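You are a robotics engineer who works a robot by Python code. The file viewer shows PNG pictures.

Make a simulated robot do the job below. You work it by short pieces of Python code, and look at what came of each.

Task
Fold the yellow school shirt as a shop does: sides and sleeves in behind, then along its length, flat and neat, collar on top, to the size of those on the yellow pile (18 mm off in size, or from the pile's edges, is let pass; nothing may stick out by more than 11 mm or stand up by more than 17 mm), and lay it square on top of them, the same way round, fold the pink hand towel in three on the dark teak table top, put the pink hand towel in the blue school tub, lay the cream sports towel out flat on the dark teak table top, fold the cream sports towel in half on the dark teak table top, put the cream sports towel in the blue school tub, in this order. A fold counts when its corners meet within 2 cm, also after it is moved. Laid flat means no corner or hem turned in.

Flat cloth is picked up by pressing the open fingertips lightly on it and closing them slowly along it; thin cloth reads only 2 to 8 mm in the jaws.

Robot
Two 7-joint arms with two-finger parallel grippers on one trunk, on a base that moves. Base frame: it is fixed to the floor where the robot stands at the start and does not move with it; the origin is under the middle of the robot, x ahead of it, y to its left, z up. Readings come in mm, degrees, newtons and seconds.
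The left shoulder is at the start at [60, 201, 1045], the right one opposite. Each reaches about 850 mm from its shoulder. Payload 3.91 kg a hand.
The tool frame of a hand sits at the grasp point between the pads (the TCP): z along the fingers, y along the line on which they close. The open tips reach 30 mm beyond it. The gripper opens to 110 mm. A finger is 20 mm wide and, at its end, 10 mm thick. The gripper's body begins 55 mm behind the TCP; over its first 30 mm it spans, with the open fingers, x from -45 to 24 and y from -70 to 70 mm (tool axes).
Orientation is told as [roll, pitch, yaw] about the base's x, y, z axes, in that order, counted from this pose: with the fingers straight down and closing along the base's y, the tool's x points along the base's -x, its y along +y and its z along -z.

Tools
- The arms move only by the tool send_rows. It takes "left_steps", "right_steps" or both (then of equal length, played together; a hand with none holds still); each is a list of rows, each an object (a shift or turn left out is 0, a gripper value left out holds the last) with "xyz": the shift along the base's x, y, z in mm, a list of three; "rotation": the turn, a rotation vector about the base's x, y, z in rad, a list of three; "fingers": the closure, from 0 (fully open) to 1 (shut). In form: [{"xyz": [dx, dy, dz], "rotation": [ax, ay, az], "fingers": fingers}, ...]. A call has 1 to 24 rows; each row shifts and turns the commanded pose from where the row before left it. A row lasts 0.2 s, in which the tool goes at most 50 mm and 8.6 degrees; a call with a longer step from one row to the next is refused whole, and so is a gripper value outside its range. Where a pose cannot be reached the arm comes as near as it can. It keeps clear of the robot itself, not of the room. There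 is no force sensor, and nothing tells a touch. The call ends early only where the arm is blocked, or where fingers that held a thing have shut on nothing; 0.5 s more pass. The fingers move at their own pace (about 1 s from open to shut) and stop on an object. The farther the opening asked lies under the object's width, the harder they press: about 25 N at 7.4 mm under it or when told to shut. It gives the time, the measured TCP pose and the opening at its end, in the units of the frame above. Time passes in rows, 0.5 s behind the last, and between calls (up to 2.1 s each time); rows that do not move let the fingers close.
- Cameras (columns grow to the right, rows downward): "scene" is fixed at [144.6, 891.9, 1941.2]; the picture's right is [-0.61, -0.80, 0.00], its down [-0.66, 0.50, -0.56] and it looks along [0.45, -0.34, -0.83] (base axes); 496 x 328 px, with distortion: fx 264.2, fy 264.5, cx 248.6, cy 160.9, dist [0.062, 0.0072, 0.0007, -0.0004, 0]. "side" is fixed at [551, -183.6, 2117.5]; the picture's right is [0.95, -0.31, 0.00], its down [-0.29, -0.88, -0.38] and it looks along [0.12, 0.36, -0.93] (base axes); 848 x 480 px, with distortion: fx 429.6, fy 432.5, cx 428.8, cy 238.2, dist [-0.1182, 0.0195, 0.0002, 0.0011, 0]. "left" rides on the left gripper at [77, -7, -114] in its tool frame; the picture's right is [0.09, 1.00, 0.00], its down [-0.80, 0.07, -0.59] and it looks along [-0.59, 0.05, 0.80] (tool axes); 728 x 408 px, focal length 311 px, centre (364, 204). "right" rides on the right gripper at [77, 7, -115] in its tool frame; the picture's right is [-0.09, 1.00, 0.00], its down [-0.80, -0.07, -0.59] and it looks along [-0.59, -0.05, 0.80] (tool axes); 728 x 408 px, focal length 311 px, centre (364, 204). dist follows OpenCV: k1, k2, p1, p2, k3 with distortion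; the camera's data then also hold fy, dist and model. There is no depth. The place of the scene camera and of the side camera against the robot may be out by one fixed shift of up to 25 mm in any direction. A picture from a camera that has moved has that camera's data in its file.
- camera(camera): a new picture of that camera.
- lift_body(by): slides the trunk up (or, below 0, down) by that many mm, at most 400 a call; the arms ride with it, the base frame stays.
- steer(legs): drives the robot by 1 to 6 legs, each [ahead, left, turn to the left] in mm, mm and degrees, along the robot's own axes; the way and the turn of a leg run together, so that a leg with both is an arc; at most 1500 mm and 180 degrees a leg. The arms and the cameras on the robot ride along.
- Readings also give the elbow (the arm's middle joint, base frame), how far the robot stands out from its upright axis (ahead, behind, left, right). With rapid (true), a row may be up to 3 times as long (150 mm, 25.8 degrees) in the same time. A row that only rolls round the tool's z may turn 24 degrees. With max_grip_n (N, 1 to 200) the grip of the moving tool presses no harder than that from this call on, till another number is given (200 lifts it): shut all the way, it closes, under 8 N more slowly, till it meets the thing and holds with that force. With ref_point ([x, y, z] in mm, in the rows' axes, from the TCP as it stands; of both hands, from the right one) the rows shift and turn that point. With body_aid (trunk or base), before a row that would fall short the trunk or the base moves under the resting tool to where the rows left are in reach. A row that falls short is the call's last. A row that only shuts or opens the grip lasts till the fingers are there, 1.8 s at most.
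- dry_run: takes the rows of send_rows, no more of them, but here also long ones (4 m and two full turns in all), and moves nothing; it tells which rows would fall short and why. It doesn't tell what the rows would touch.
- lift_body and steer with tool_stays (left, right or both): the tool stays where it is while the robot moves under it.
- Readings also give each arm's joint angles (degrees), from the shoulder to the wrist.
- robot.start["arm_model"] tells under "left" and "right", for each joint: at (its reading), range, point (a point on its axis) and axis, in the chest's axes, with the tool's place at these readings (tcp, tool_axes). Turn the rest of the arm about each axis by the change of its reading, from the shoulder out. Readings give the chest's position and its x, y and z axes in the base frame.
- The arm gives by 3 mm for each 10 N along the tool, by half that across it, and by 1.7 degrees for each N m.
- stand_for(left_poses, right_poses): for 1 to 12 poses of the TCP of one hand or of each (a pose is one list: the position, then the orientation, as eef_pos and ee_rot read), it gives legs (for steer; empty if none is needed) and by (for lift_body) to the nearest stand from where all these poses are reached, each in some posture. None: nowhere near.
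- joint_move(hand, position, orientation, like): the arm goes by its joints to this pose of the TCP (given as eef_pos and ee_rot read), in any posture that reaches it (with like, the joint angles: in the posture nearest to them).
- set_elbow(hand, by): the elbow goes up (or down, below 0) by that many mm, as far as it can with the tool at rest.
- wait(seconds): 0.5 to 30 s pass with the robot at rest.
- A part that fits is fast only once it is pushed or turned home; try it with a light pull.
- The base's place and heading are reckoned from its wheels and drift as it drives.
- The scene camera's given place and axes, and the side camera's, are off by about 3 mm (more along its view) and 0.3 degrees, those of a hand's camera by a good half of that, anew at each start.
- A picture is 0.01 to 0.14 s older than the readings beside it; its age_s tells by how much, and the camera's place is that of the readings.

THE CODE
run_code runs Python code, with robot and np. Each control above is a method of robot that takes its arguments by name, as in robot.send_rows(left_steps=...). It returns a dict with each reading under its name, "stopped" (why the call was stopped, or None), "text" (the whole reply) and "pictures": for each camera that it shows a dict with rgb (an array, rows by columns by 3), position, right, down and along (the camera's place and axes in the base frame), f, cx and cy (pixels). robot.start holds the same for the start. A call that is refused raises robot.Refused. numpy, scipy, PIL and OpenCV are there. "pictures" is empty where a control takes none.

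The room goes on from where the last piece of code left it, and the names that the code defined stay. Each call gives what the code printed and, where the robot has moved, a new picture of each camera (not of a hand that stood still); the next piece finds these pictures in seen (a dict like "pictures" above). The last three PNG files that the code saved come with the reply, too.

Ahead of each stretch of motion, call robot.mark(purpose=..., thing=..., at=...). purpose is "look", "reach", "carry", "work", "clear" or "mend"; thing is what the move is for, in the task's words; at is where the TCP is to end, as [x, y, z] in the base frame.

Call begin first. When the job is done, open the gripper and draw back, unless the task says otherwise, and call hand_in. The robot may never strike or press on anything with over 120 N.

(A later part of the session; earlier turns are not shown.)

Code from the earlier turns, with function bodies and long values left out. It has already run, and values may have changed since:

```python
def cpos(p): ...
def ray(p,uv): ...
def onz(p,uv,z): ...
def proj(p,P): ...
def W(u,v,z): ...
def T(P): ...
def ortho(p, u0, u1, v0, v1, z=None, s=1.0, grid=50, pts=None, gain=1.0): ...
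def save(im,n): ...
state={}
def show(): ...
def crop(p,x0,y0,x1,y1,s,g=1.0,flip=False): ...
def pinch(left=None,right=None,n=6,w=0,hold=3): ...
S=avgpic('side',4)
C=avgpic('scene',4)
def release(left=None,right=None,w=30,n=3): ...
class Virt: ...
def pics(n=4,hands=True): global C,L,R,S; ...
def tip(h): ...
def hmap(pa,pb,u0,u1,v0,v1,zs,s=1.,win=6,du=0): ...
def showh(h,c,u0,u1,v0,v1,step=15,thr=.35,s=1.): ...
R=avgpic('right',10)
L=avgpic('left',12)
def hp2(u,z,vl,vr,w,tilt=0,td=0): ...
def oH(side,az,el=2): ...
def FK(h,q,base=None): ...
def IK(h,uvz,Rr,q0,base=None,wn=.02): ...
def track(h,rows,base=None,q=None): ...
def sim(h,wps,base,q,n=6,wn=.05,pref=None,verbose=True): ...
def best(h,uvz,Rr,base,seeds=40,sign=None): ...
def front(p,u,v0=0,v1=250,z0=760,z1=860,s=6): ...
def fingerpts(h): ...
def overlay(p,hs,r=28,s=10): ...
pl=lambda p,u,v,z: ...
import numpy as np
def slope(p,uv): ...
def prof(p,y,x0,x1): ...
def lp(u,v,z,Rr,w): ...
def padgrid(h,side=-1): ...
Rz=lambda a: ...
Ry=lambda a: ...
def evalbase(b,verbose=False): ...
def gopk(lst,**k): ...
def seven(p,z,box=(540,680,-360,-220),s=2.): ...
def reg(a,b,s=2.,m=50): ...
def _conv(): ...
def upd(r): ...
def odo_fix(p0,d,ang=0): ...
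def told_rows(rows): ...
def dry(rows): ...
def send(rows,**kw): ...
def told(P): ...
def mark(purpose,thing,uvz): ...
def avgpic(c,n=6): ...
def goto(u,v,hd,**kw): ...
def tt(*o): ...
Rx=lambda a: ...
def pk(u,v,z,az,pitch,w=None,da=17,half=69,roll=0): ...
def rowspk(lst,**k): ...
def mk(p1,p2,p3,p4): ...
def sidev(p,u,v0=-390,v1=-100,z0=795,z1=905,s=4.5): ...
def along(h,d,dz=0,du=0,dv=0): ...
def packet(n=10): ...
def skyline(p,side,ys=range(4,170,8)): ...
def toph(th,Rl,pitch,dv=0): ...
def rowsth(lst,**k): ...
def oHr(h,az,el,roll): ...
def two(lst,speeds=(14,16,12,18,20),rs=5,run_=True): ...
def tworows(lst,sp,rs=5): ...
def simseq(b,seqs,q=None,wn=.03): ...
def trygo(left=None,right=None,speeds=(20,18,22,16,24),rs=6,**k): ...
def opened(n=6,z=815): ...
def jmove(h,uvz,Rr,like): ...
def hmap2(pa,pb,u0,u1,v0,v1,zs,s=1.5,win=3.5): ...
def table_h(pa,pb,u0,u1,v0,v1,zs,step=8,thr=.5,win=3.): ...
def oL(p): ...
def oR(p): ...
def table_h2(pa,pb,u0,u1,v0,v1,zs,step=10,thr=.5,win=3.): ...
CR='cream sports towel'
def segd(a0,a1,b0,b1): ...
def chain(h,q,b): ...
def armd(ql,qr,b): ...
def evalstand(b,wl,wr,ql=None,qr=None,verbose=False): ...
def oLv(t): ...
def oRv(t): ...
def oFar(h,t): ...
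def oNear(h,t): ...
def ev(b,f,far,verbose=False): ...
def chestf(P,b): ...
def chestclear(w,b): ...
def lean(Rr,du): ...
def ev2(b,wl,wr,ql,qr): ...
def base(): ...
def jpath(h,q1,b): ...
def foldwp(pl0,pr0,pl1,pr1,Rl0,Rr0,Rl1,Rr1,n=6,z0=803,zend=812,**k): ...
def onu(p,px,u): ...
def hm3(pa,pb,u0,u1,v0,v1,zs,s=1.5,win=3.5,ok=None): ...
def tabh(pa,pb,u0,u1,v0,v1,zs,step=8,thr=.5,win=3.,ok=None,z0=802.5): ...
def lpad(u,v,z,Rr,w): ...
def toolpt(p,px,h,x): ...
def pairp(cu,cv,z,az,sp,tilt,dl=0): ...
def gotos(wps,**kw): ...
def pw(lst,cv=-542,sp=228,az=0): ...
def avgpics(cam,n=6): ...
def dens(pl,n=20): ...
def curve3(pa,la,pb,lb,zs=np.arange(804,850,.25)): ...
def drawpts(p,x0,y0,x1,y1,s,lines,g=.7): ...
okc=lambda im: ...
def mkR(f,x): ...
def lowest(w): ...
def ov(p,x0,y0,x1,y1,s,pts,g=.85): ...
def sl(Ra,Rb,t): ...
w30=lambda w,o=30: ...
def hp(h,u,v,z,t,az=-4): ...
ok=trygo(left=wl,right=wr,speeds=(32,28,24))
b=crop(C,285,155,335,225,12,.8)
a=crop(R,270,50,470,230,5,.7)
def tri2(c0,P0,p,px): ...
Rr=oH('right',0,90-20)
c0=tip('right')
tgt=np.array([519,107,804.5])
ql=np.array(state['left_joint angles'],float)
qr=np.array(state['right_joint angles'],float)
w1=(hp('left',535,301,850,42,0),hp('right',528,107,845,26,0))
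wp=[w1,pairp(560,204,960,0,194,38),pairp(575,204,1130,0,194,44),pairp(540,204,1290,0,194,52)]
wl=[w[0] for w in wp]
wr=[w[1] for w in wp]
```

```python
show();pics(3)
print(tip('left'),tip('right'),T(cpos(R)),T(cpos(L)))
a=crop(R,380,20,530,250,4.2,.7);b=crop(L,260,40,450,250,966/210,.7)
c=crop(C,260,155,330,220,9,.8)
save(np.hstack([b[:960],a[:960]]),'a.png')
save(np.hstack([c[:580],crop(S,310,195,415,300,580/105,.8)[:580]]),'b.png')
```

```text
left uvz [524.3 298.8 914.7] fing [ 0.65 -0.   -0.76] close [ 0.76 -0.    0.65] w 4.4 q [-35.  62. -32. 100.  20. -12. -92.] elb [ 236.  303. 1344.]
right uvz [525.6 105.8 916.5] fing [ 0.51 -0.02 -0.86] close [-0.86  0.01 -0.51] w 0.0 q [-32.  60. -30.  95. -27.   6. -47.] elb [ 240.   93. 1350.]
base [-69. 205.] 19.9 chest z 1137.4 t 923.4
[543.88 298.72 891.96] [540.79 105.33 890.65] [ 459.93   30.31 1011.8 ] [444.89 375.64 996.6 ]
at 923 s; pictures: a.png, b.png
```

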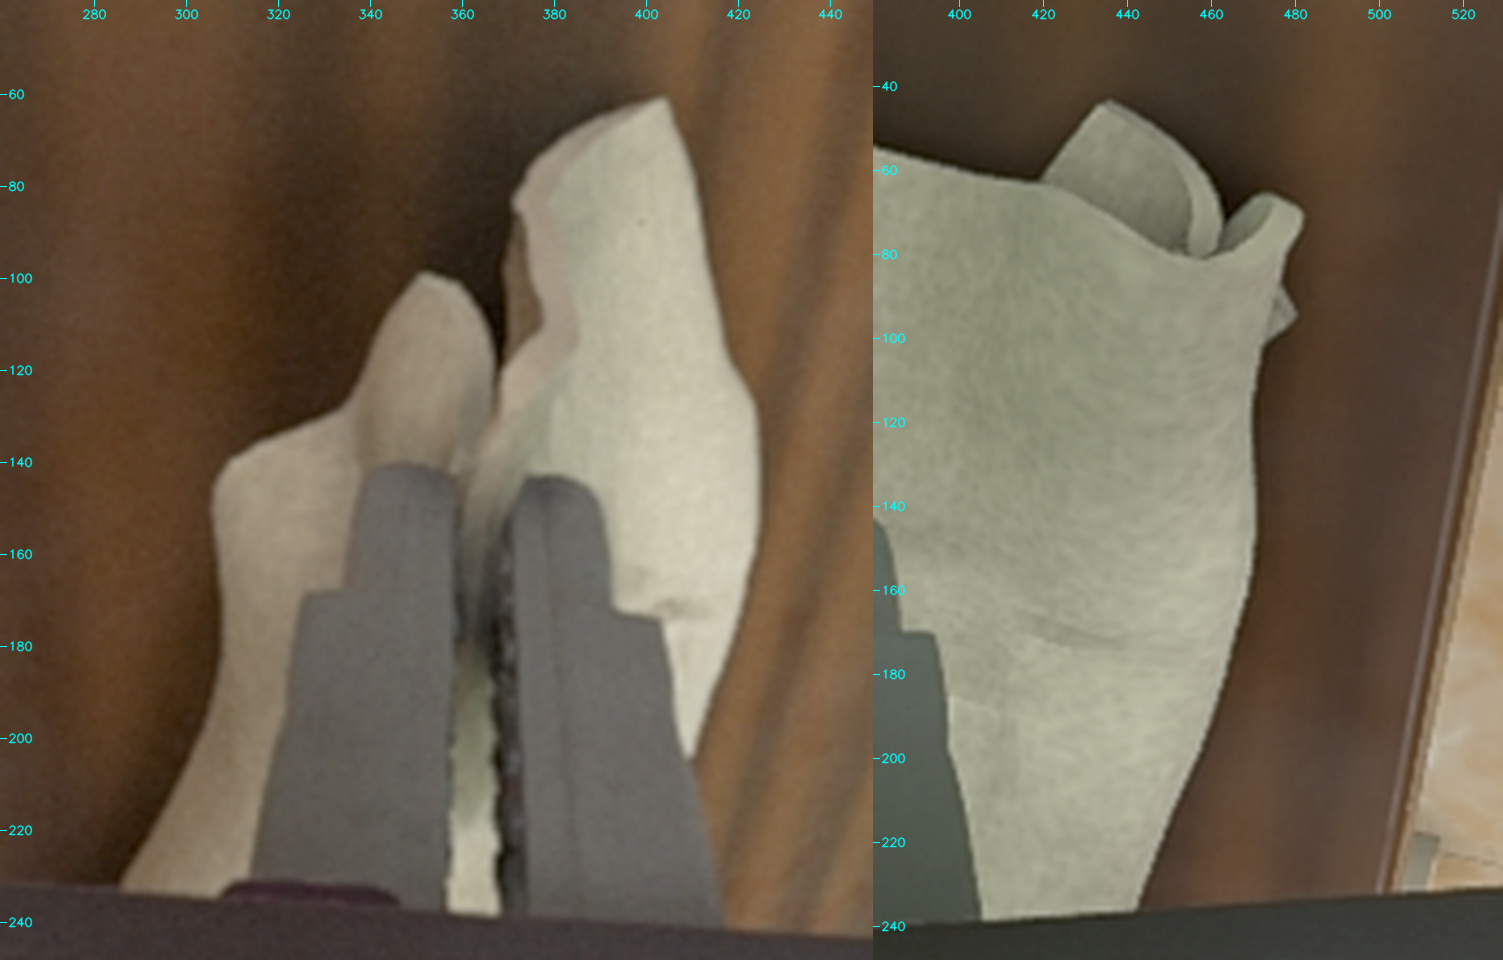

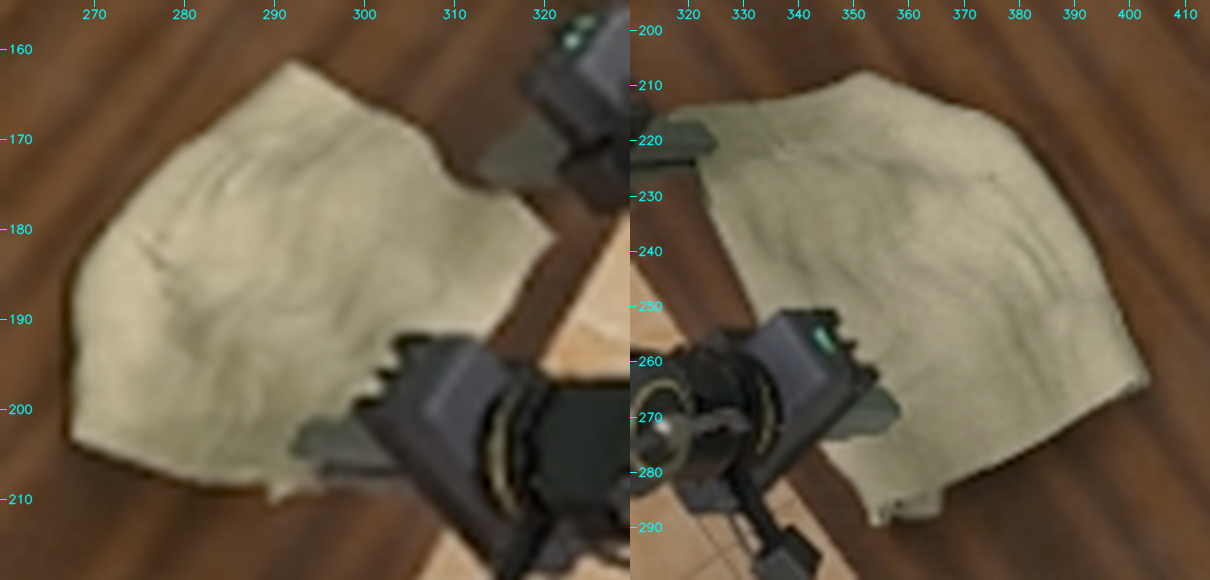

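```python
print('kink R-C',tt((R,(481,69)),(C,(321,181))),'R-S',tt((R,(481,69)),(S,(354,289.5))),'S-C',tt((S,(354,289.5)),(C,(321,181))))
print('tip',T(onz(R,(480,94),804)),'bottom',T(onz(R,(436,44),805)))
for z in(820,835,850,865):
    print(z,'R',[T(onz(R,px,z)).round().tolist() for px in((472,103),(470,120),(470,150),(462,185),(443,235))],'S',[T(onz(S,px,z)).round().tolist() for px in((352,284),(346,276),(332,249),(323,226))],'C',[T(onz(C,px,z)).round().tolist() for px in((318,184),(314,191))])
```

```text
kink R-C (array([499.4,  76.7, 821.5]), [1.6, 1.6]) R-S (array([501.3,  75.6, 815.4]), [2.4, 2.4]) S-C (array([499.3,  73.1, 815.5]), [1.0, 1.0])
tip [503.74  95.63 804.  ] bottom [533.35  66.35 805.  ]
820 R [[504.0, 96.0, 820.0], [505.0, 107.0, 820.0], [503.0, 127.0, 820.0], [506.0, 155.0, 820.0], [517.0, 207.0, 820.0]] S [[505.0, 90.0, 820.0], [505.0, 123.0, 820.0], [519.0, 226.0, 820.0], [539.0, 312.0, 820.0]] C [[503.0, 99.0, 820.0], [503.0, 143.0, 820.0]]
835 R [[501.0, 91.0, 835.0], [501.0, 101.0, 835.0], [499.0, 120.0, 835.0], [502.0, 145.0, 835.0], [513.0, 193.0, 835.0]] S [[505.0, 85.0, 835.0], [504.0, 118.0, 835.0], [518.0, 219.0, 835.0], [538.0, 304.0, 835.0]] C [[502.0, 108.0, 835.0], [502.0, 152.0, 835.0]]
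850 R [[497.0, 86.0, 850.0], [498.0, 95.0, 850.0], [496.0, 112.0, 850.0], [499.0, 136.0, 850.0], [508.0, 179.0, 850.0]] S [[504.0, 80.0, 850.0], [504.0, 112.0, 850.0], [518.0, 212.0, 850.0], [537.0, 296.0, 850.0]] C [[501.0, 118.0, 850.0], [501.0, 161.0, 850.0]]
865 R [[494.0, 81.0, 865.0], [494.0, 89.0, 865.0], [493.0, 104.0, 865.0], [495.0, 126.0, 865.0], [504.0, 165.0, 865.0]] S [[504.0, 75.0, 865.0], [503.0, 107.0, 865.0], [517.0, 206.0, 865.0], [536.0, 289.0, 865.0]] C [[500.0, 127.0, 865.0], [500.0, 170.0, 865.0]]
at 923 s; pictures: none, as the robot has not moved
```

```python
Rr=oH('right',0,90-4)
mark('mend',CR,(517,115,833))
print(trygo(right=[w30(hp('right',520,113,850,12,0),42),w30(hp('right',517,116,822,4,0),44),w30(hp('right',517,116,803.5,4,0),44)],speeds=(12,10,14),rs=6))
pics(2);a=crop(R,270,50,470,230,4.5,.7)
pinch(right=(8,0,-0.5),n=7)
show();pics(3)
save(np.hstack([a,crop(R,270,50,470,230,4.5,.7)]),'a.png')
```

```text
True
left uvz [523.7 299.1 915.3] fing [ 0.65 -0.   -0.76] close [ 0.76 -0.    0.65] w 4.4 q [-35.  62. -32. 100.  20. -12. -92.] elb [ 236.  303. 1344.]
right uvz [522.4 117.1 839.4] fing [ 0.08  0.01 -1.  ] close [-1.    0.   -0.08] w 10.7 q [-11.  70.  -6.  70. -22.  41. -64.] elb [ 305.   26. 1266.]
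base [-69. 205.] 20.0 chest z 1137.5 t 928.4
at 928 s; pictures: scene, right, side, a.png
```

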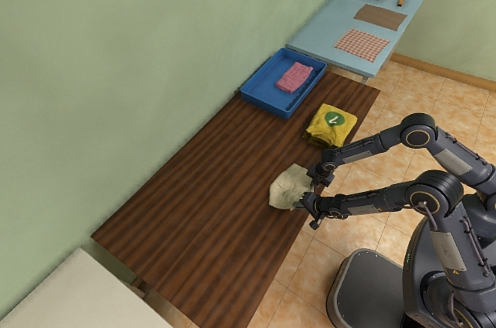

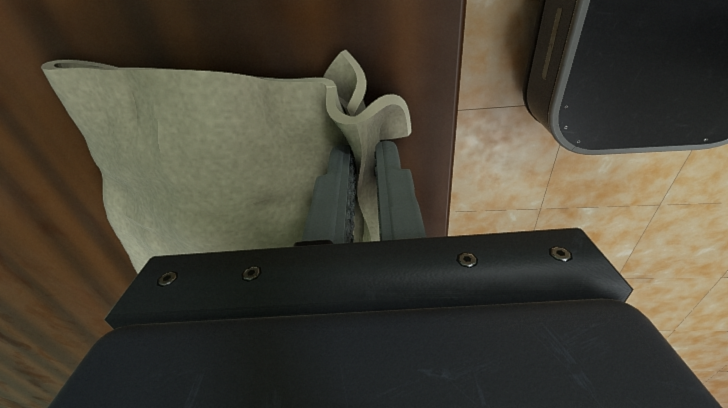

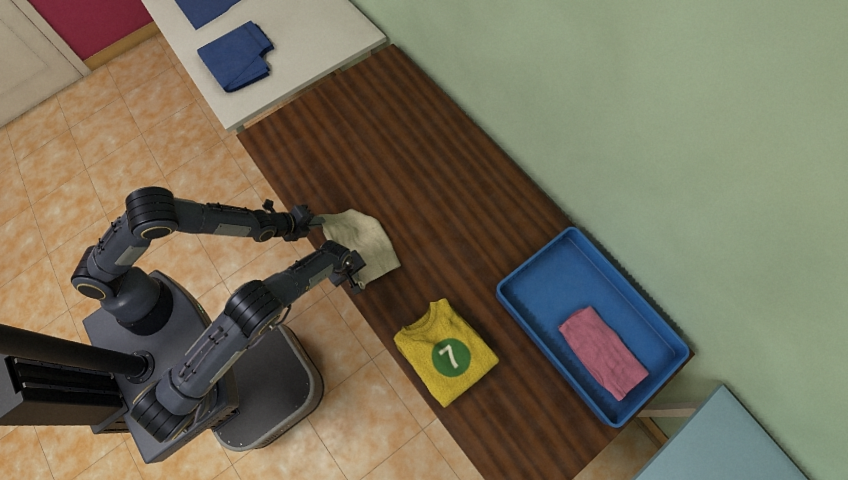

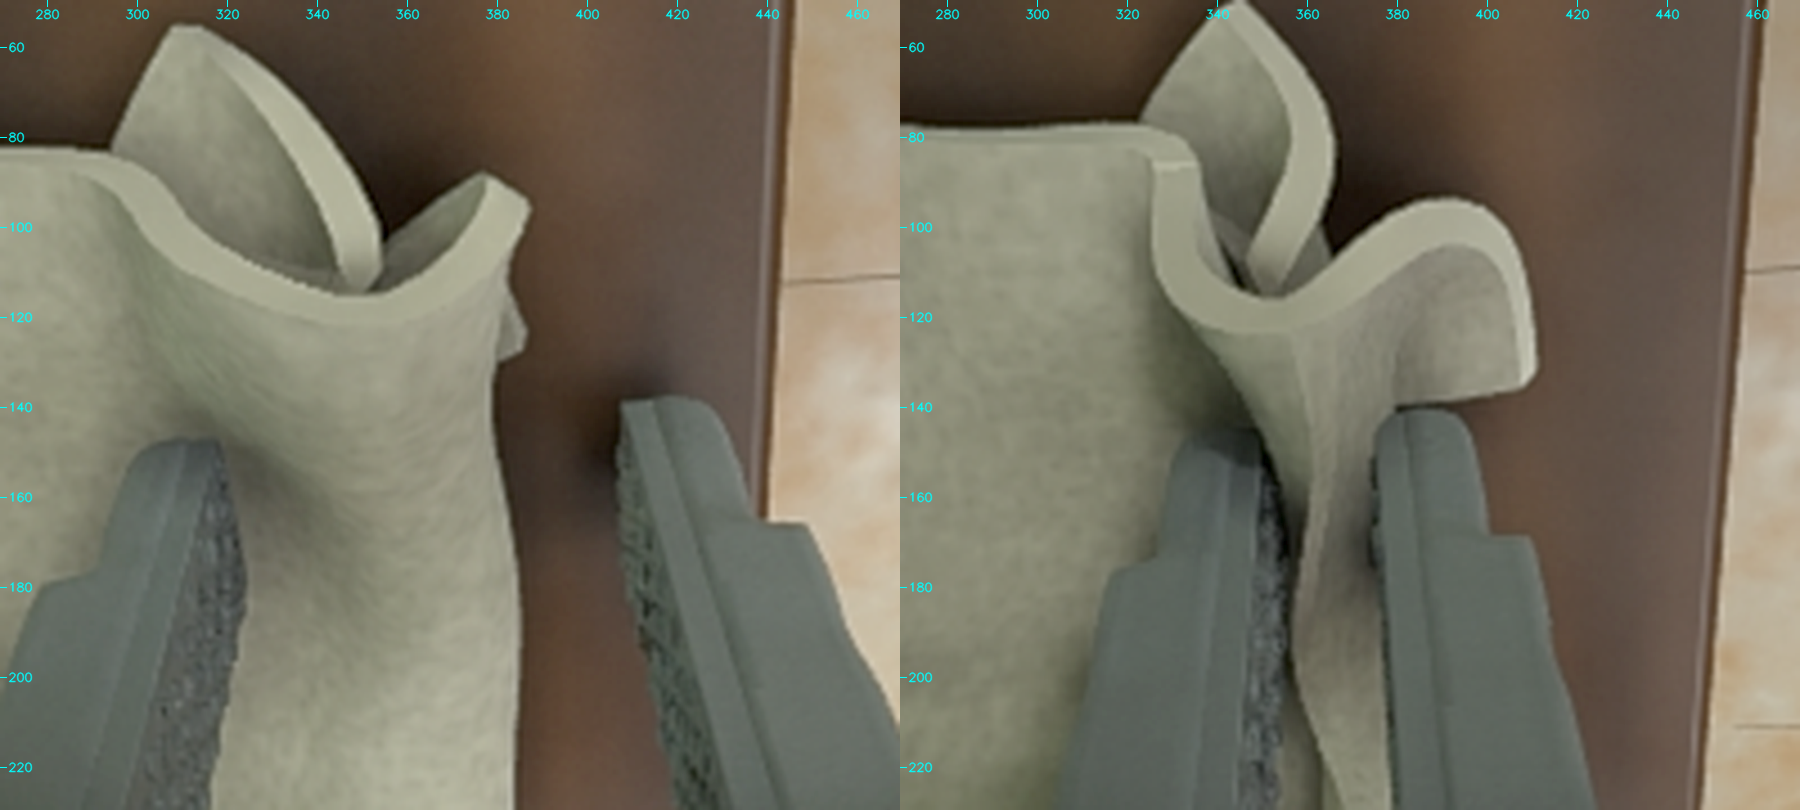

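```python
mark('mend',CR,(523,120,850))
c0=tip('right');print(c0)
send(release(right=(0,0,6),w=20,n=2))
print(trygo(right=[w30(hp('right',525,121,821,4,0),20)],speeds=(6,),rs=6))
pics(2);a=crop(R,270,50,470,230,4.5,.7)
pinch(right=(0,0,0),n=3)
show();pics(3)
save(np.hstack([a,crop(R,270,50,470,230,4.5,.7)]),'a.png')
```

```text
[524.99 115.99 803.  ]
True
left uvz [524.1 298.8 915.1] fing [ 0.65 -0.   -0.76] close [ 0.76 -0.    0.65] w 4.4 q [-35.  62. -32. 100.  20. -12. -92.] elb [ 235.  303. 1344.]
right uvz [522.4 120.9 851. ] fing [ 0.07 -0.01 -1.  ] close [-1.    0.   -0.07] w 8.1 q [-12.  69.  -7.  70. -22.  42. -64.] elb [ 301.   30. 1274.]
base [-69. 205.] 19.9 chest z 1137.4 t 937.3
at 937 s; pictures: scene, right, side, a.png
```

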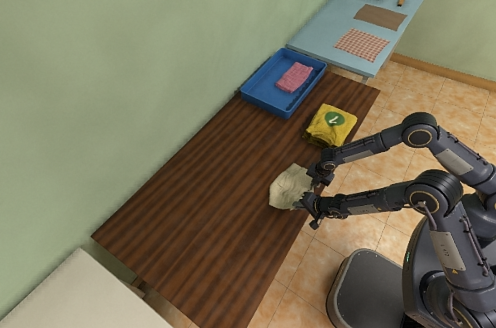

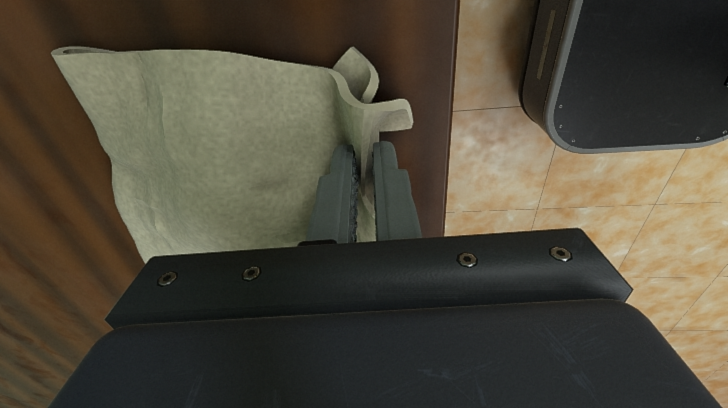

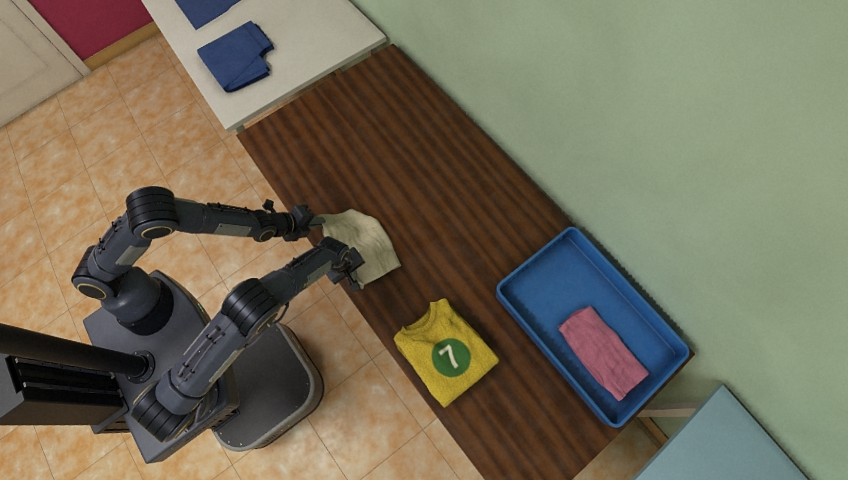

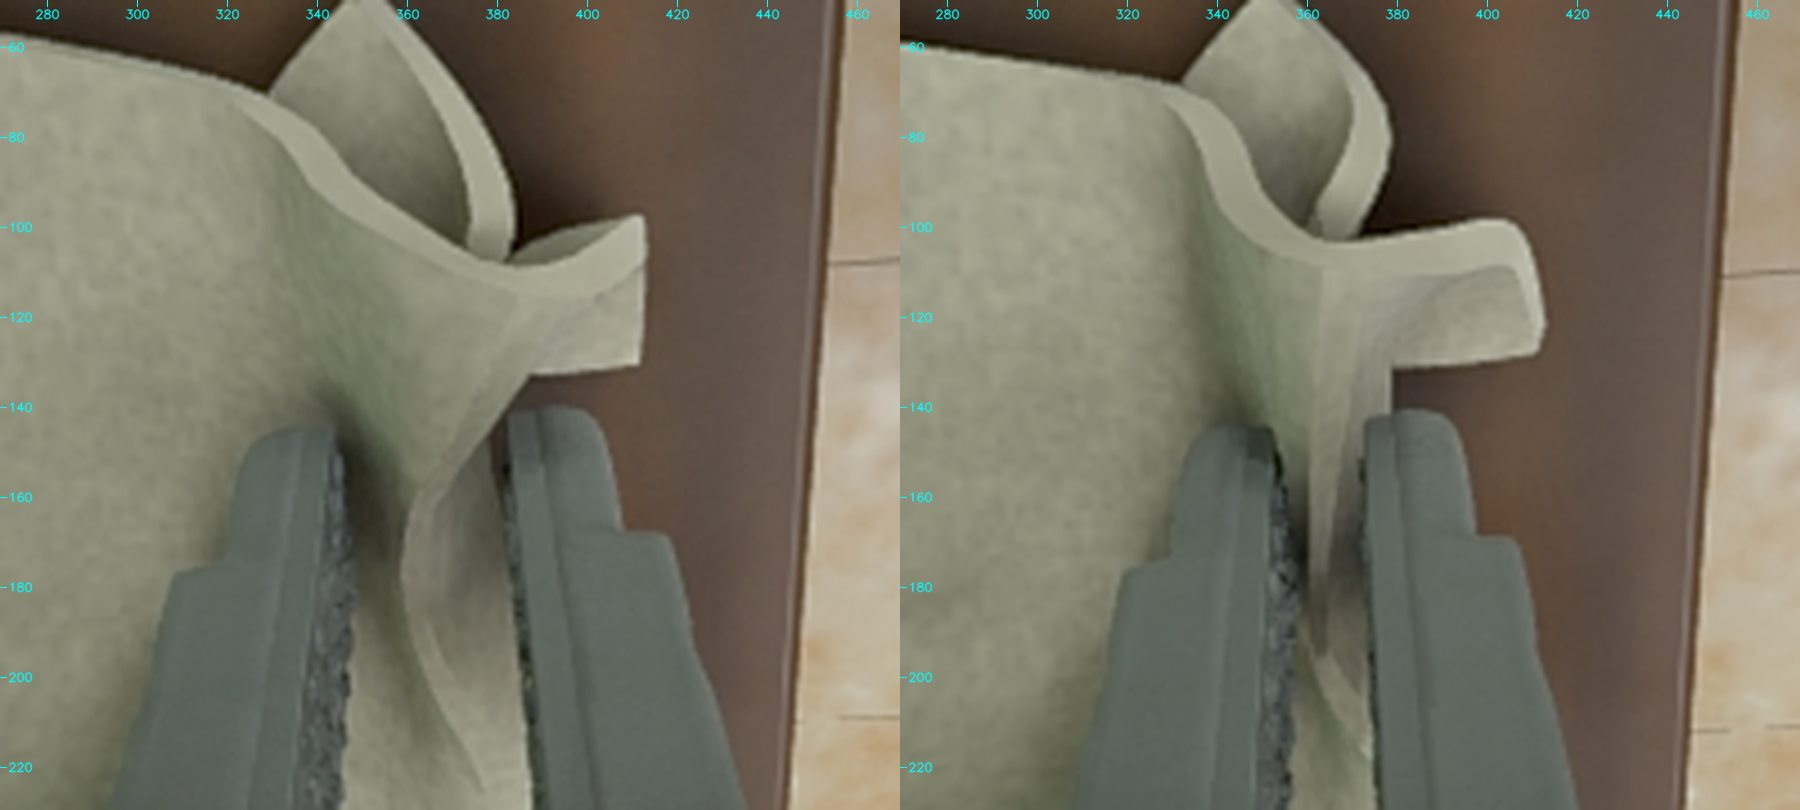

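```python
mark('mend',CR,(535,208,930))
print(trygo(left=[hp('left',548,299,910,38,0)],right=[hp('right',545,116,900,22,0)],speeds=(16,14),rs=6))
show();pics(3)
save(np.hstack([crop(R,270,20,500,230,4.2,.7),crop(L,250,20,480,230,4.2,.7)]),'a.png')
```

```text
True
left uvz [529.9 299.  934.1] fing [ 0.62 -0.   -0.79] close [ 0.79 -0.    0.62] w 4.4 q [-37.  61. -34.  98.  21.  -4. -92.] elb [ 225.  300. 1355.]
right uvz [533.1 116.1 928.2] fing [ 0.38  0.   -0.93] close [-0.93  0.   -0.38] w 7.4 q [-22.  57. -16.  86. -28.  23. -54.] elb [ 253.   44. 1348.]
base [-69. 205.] 19.9 chest z 1137.4 t 938.9
at 939 s; pictures: scene, right, left, side, a.png
```

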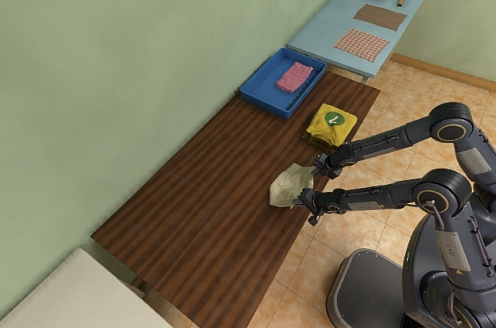

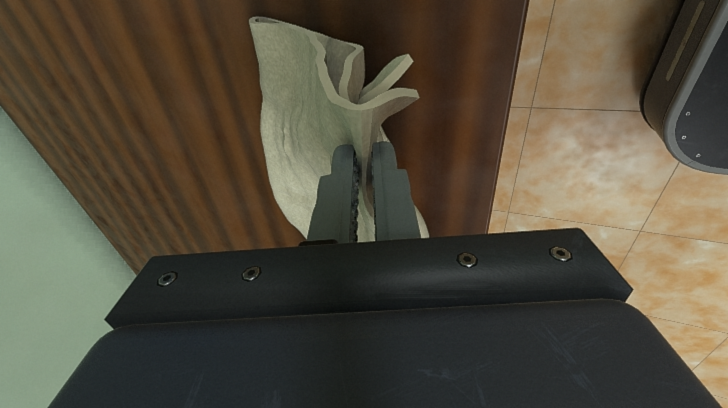

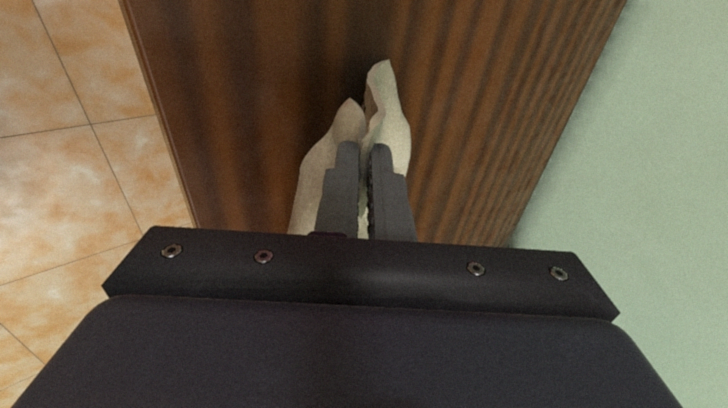

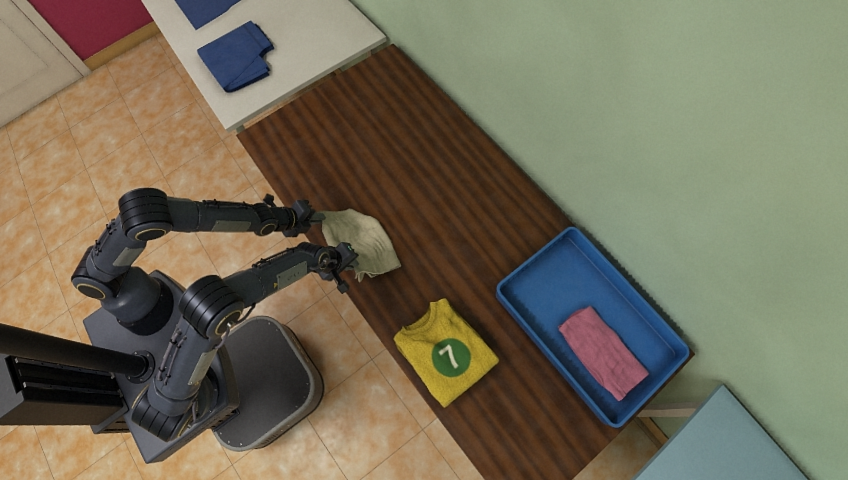

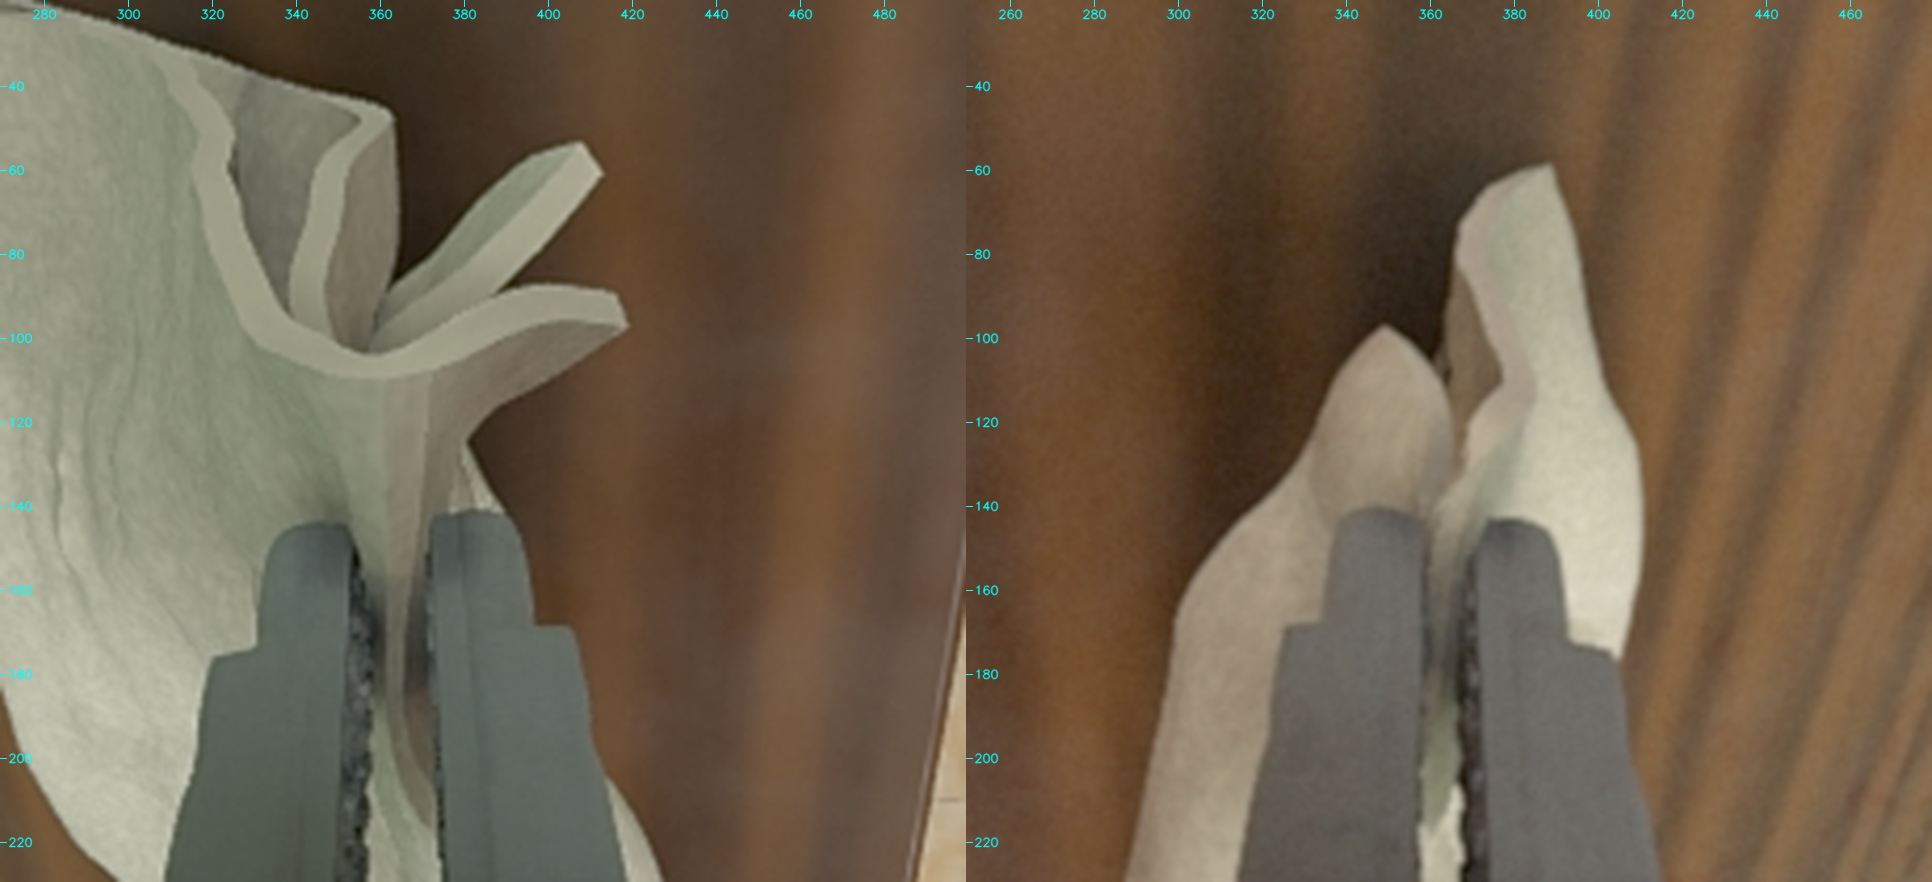

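```python
mark('mend',CR,(540,208,1010))
print(trygo(left=[hp('left',560,299,985,35,0)],right=[hp('right',560,116,985,25,0)],speeds=(20,16),rs=6))
send(release(right=(0,0,0.3),w=60,n=4))
show();pics(3)
save(np.hstack([crop(R,270,0,560,240,3.4,.7),crop(L,220,0,480,240,3.4,.7)]),'a.png')
save(np.hstack([crop(C,260,145,340,215,8.4,.8)[:580],crop(S,300,185,415,300,580/115,.8)[:580]]),'b.png')
```

```text
True
left uvz [ 542.9  298.7 1009.7] fing [ 0.58  0.   -0.82] close [0.82 0.   0.58] w 4.4 q [-44.  54. -43.  93.  19.  13. -90.] elb [ 190.  299. 1387.]
right uvz [ 547.3  115.3 1012.2] fing [ 0.42  0.   -0.91] close [-0.91  0.   -0.42] w 60.3 q [-24.  48. -14.  84. -28.  31. -56.] elb [ 223.   25. 1384.]
base [-69. 205.] 19.9 chest z 1137.4 t 942.6
at 943 s; pictures: scene, right, left, side, a.png, b.png
```

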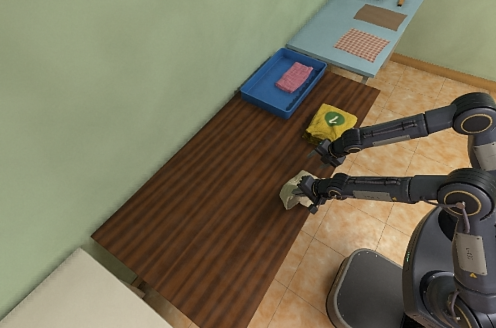

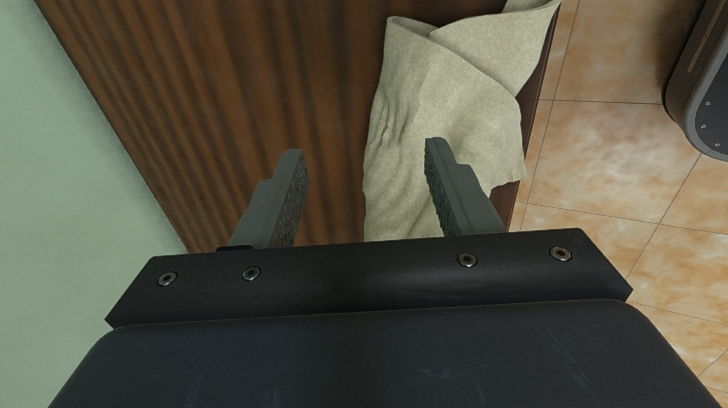

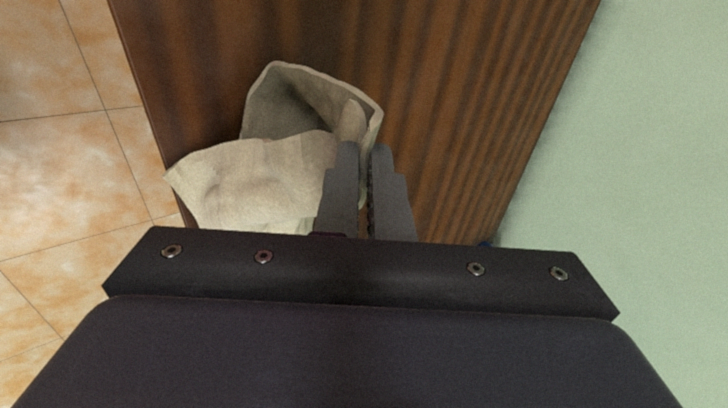

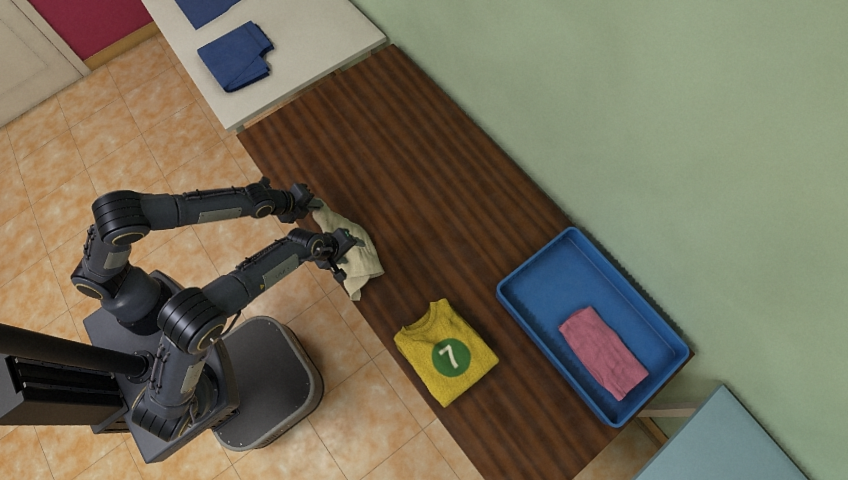

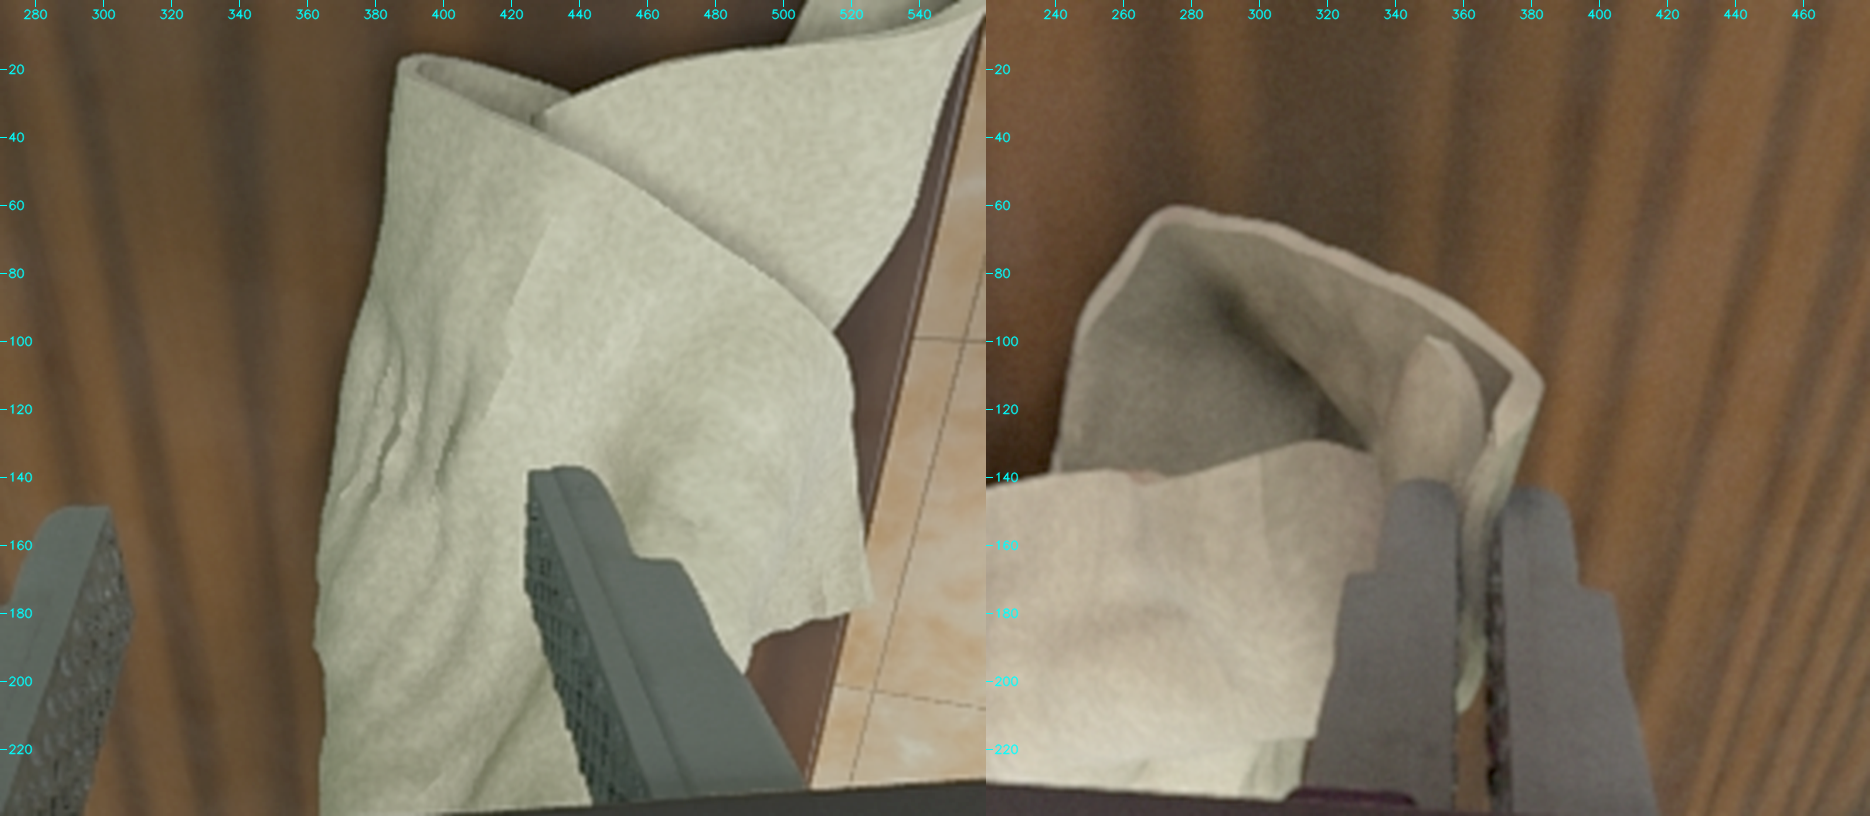

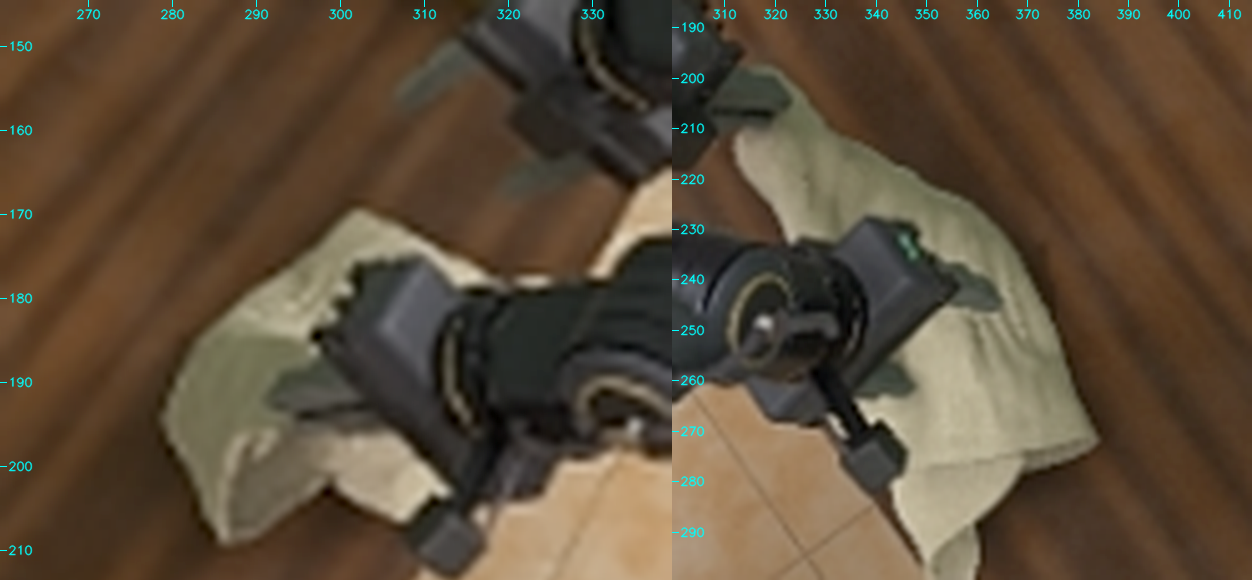

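```python
print(T(cpos(R)),T(cpos(L)))
save(np.hstack([crop(R,440,60,560,230,5.6,.7),crop(L,140,110,340,280,5.6,.7)]),'a.png')
print(tt((R,(526,177)),(L,(166,176))))
a=ortho(R,420,700,0,340,806,2.6,20);b=ortho(L,420,700,0,340,806,2.6,20)
save(np.hstack([a,b]),'b.png')
```

```text
[ 492.62   37.9  1112.5 ] [ 471.6   374.91 1098.9 ]
(array([472.7, 215. , 810.6]), [1.7, 1.7])
at 943 s; pictures: a.png, b.png
```

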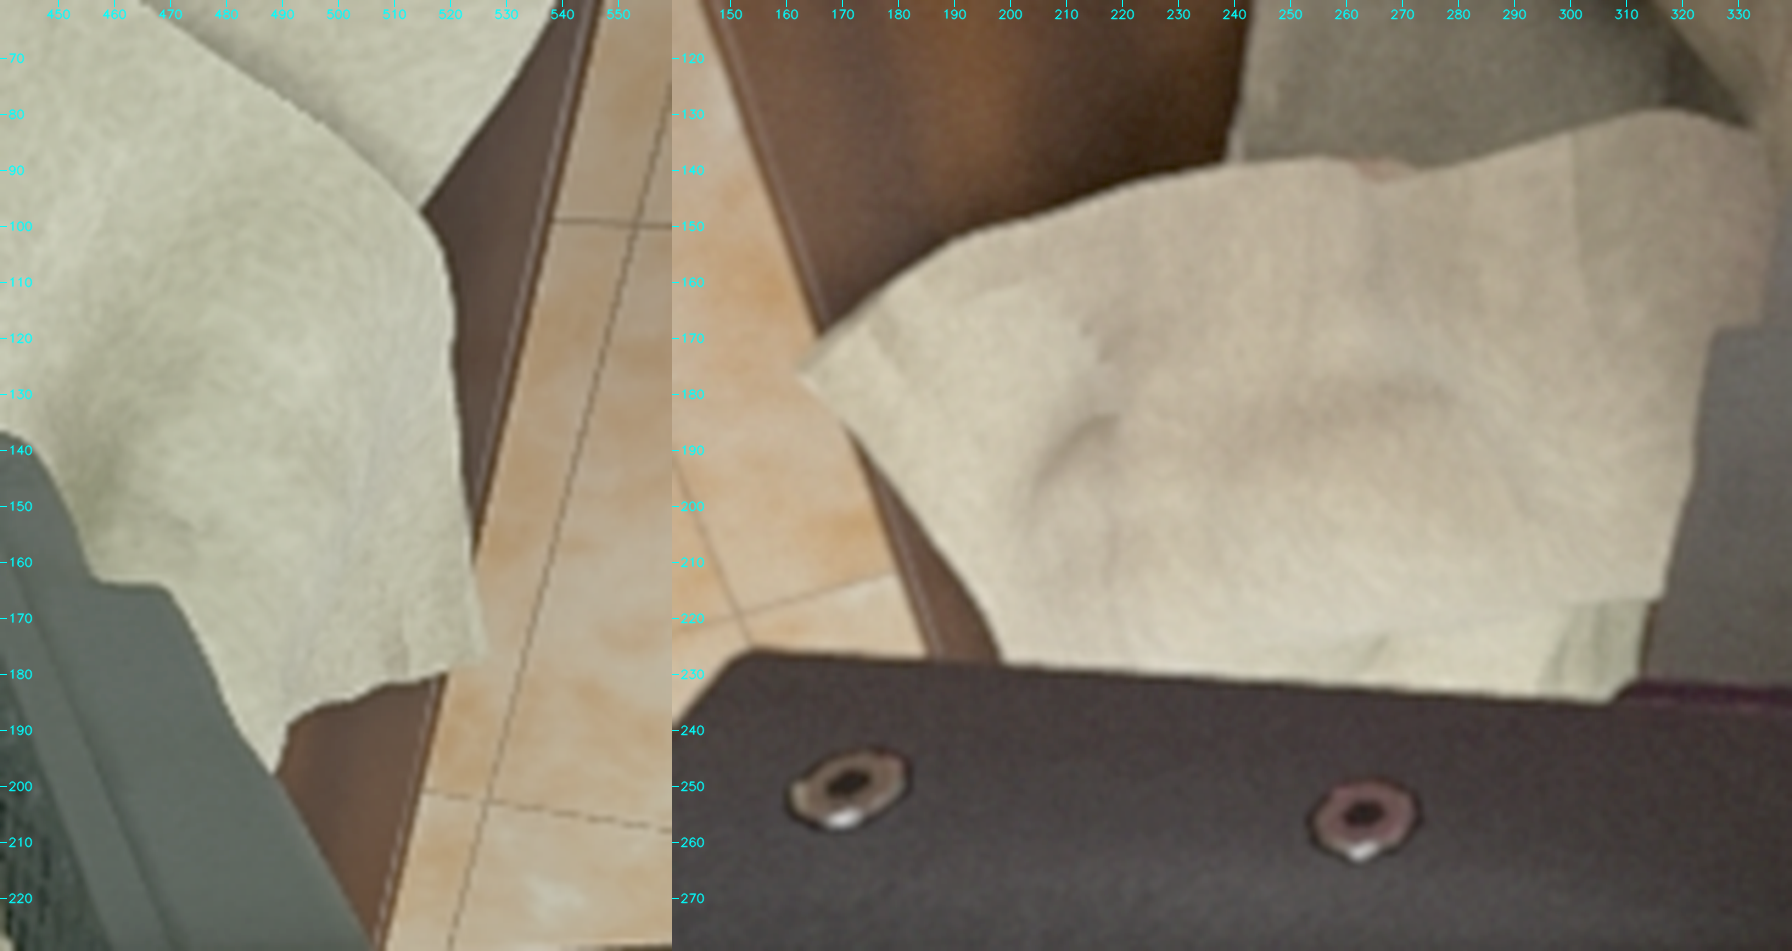

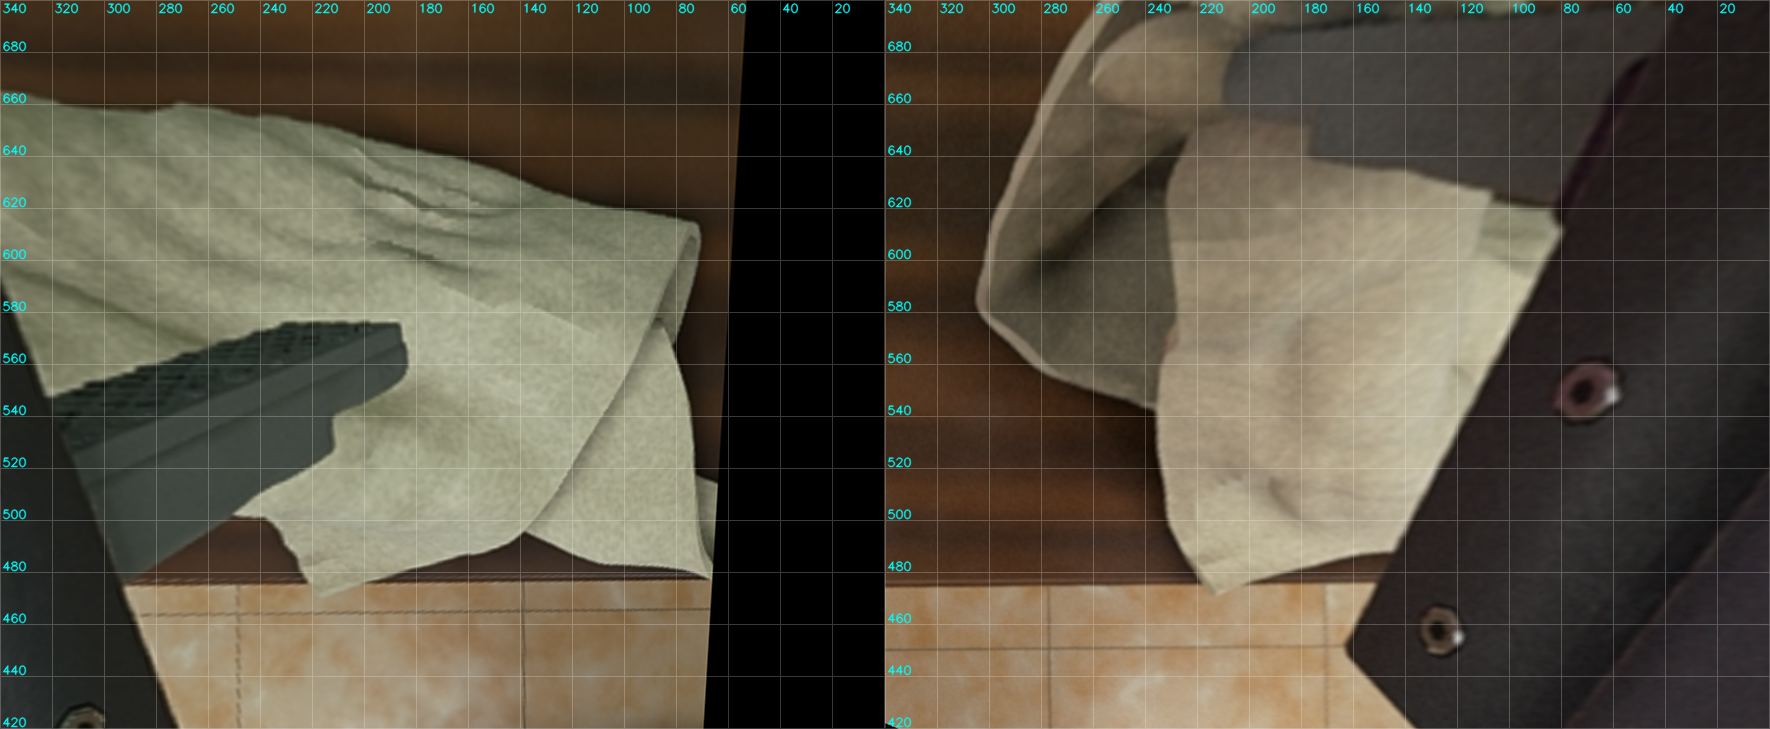

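```python
ql=np.array(state['left_joint angles'],float);qr=np.array(state['right_joint angles'],float)
wl=[hp('left',560,375,935,25,-8),hp('left',548,440,865,14,-15),hp('left',540,462,836,8,-18)]
wr=[w30(hp('right',540,130,975,20,-6),50),w30(hp('right',515,185,930,12,-14),40),w30(hp('right',500,232,885,6,-20),36)]
print(ev2(base(),wl,wr,ql,qr))
mark('mend',CR,(536,462,866))
print(trygo(left=wl,right=wr,speeds=(20,16,22),rs=6))
show();pics(3)
a=ortho(R,440,700,180,520,806,2.6,20);b=ortho(L,440,700,180,520,806,2.6,20)
save(np.hstack([a,b]),'b.png')
save(np.hstack([crop(L,260,20,480,230,4.2,.7),crop(R,260,20,480,230,4.2,.7)]),'a.png')
```

```text
[(0.0, 247, 81, 305), (0.0, 252, 75, 297), (0.0, 222, 67, 289)]
True
left uvz [536.  463.4 866.3] fing [ 0.13 -0.04 -0.99] close [ 0.94 -0.31  0.14] w 4.3 q [  -5.   63.  -25.   72.    9.   38. -121.] elb [ 289.  437. 1293.]
right uvz [496.5 232.4 914.9] fing [ 0.1  -0.04 -0.99] close [-0.93  0.34 -0.11] w 36.3 q [-30.  68. -12.  70. -16.  48. -35.] elb [ 262.  111. 1312.]
base [-69. 205.] 19.9 chest z 1137.2 t 946.9
at 947 s; pictures: scene, right, left, side, b.png, a.png
```

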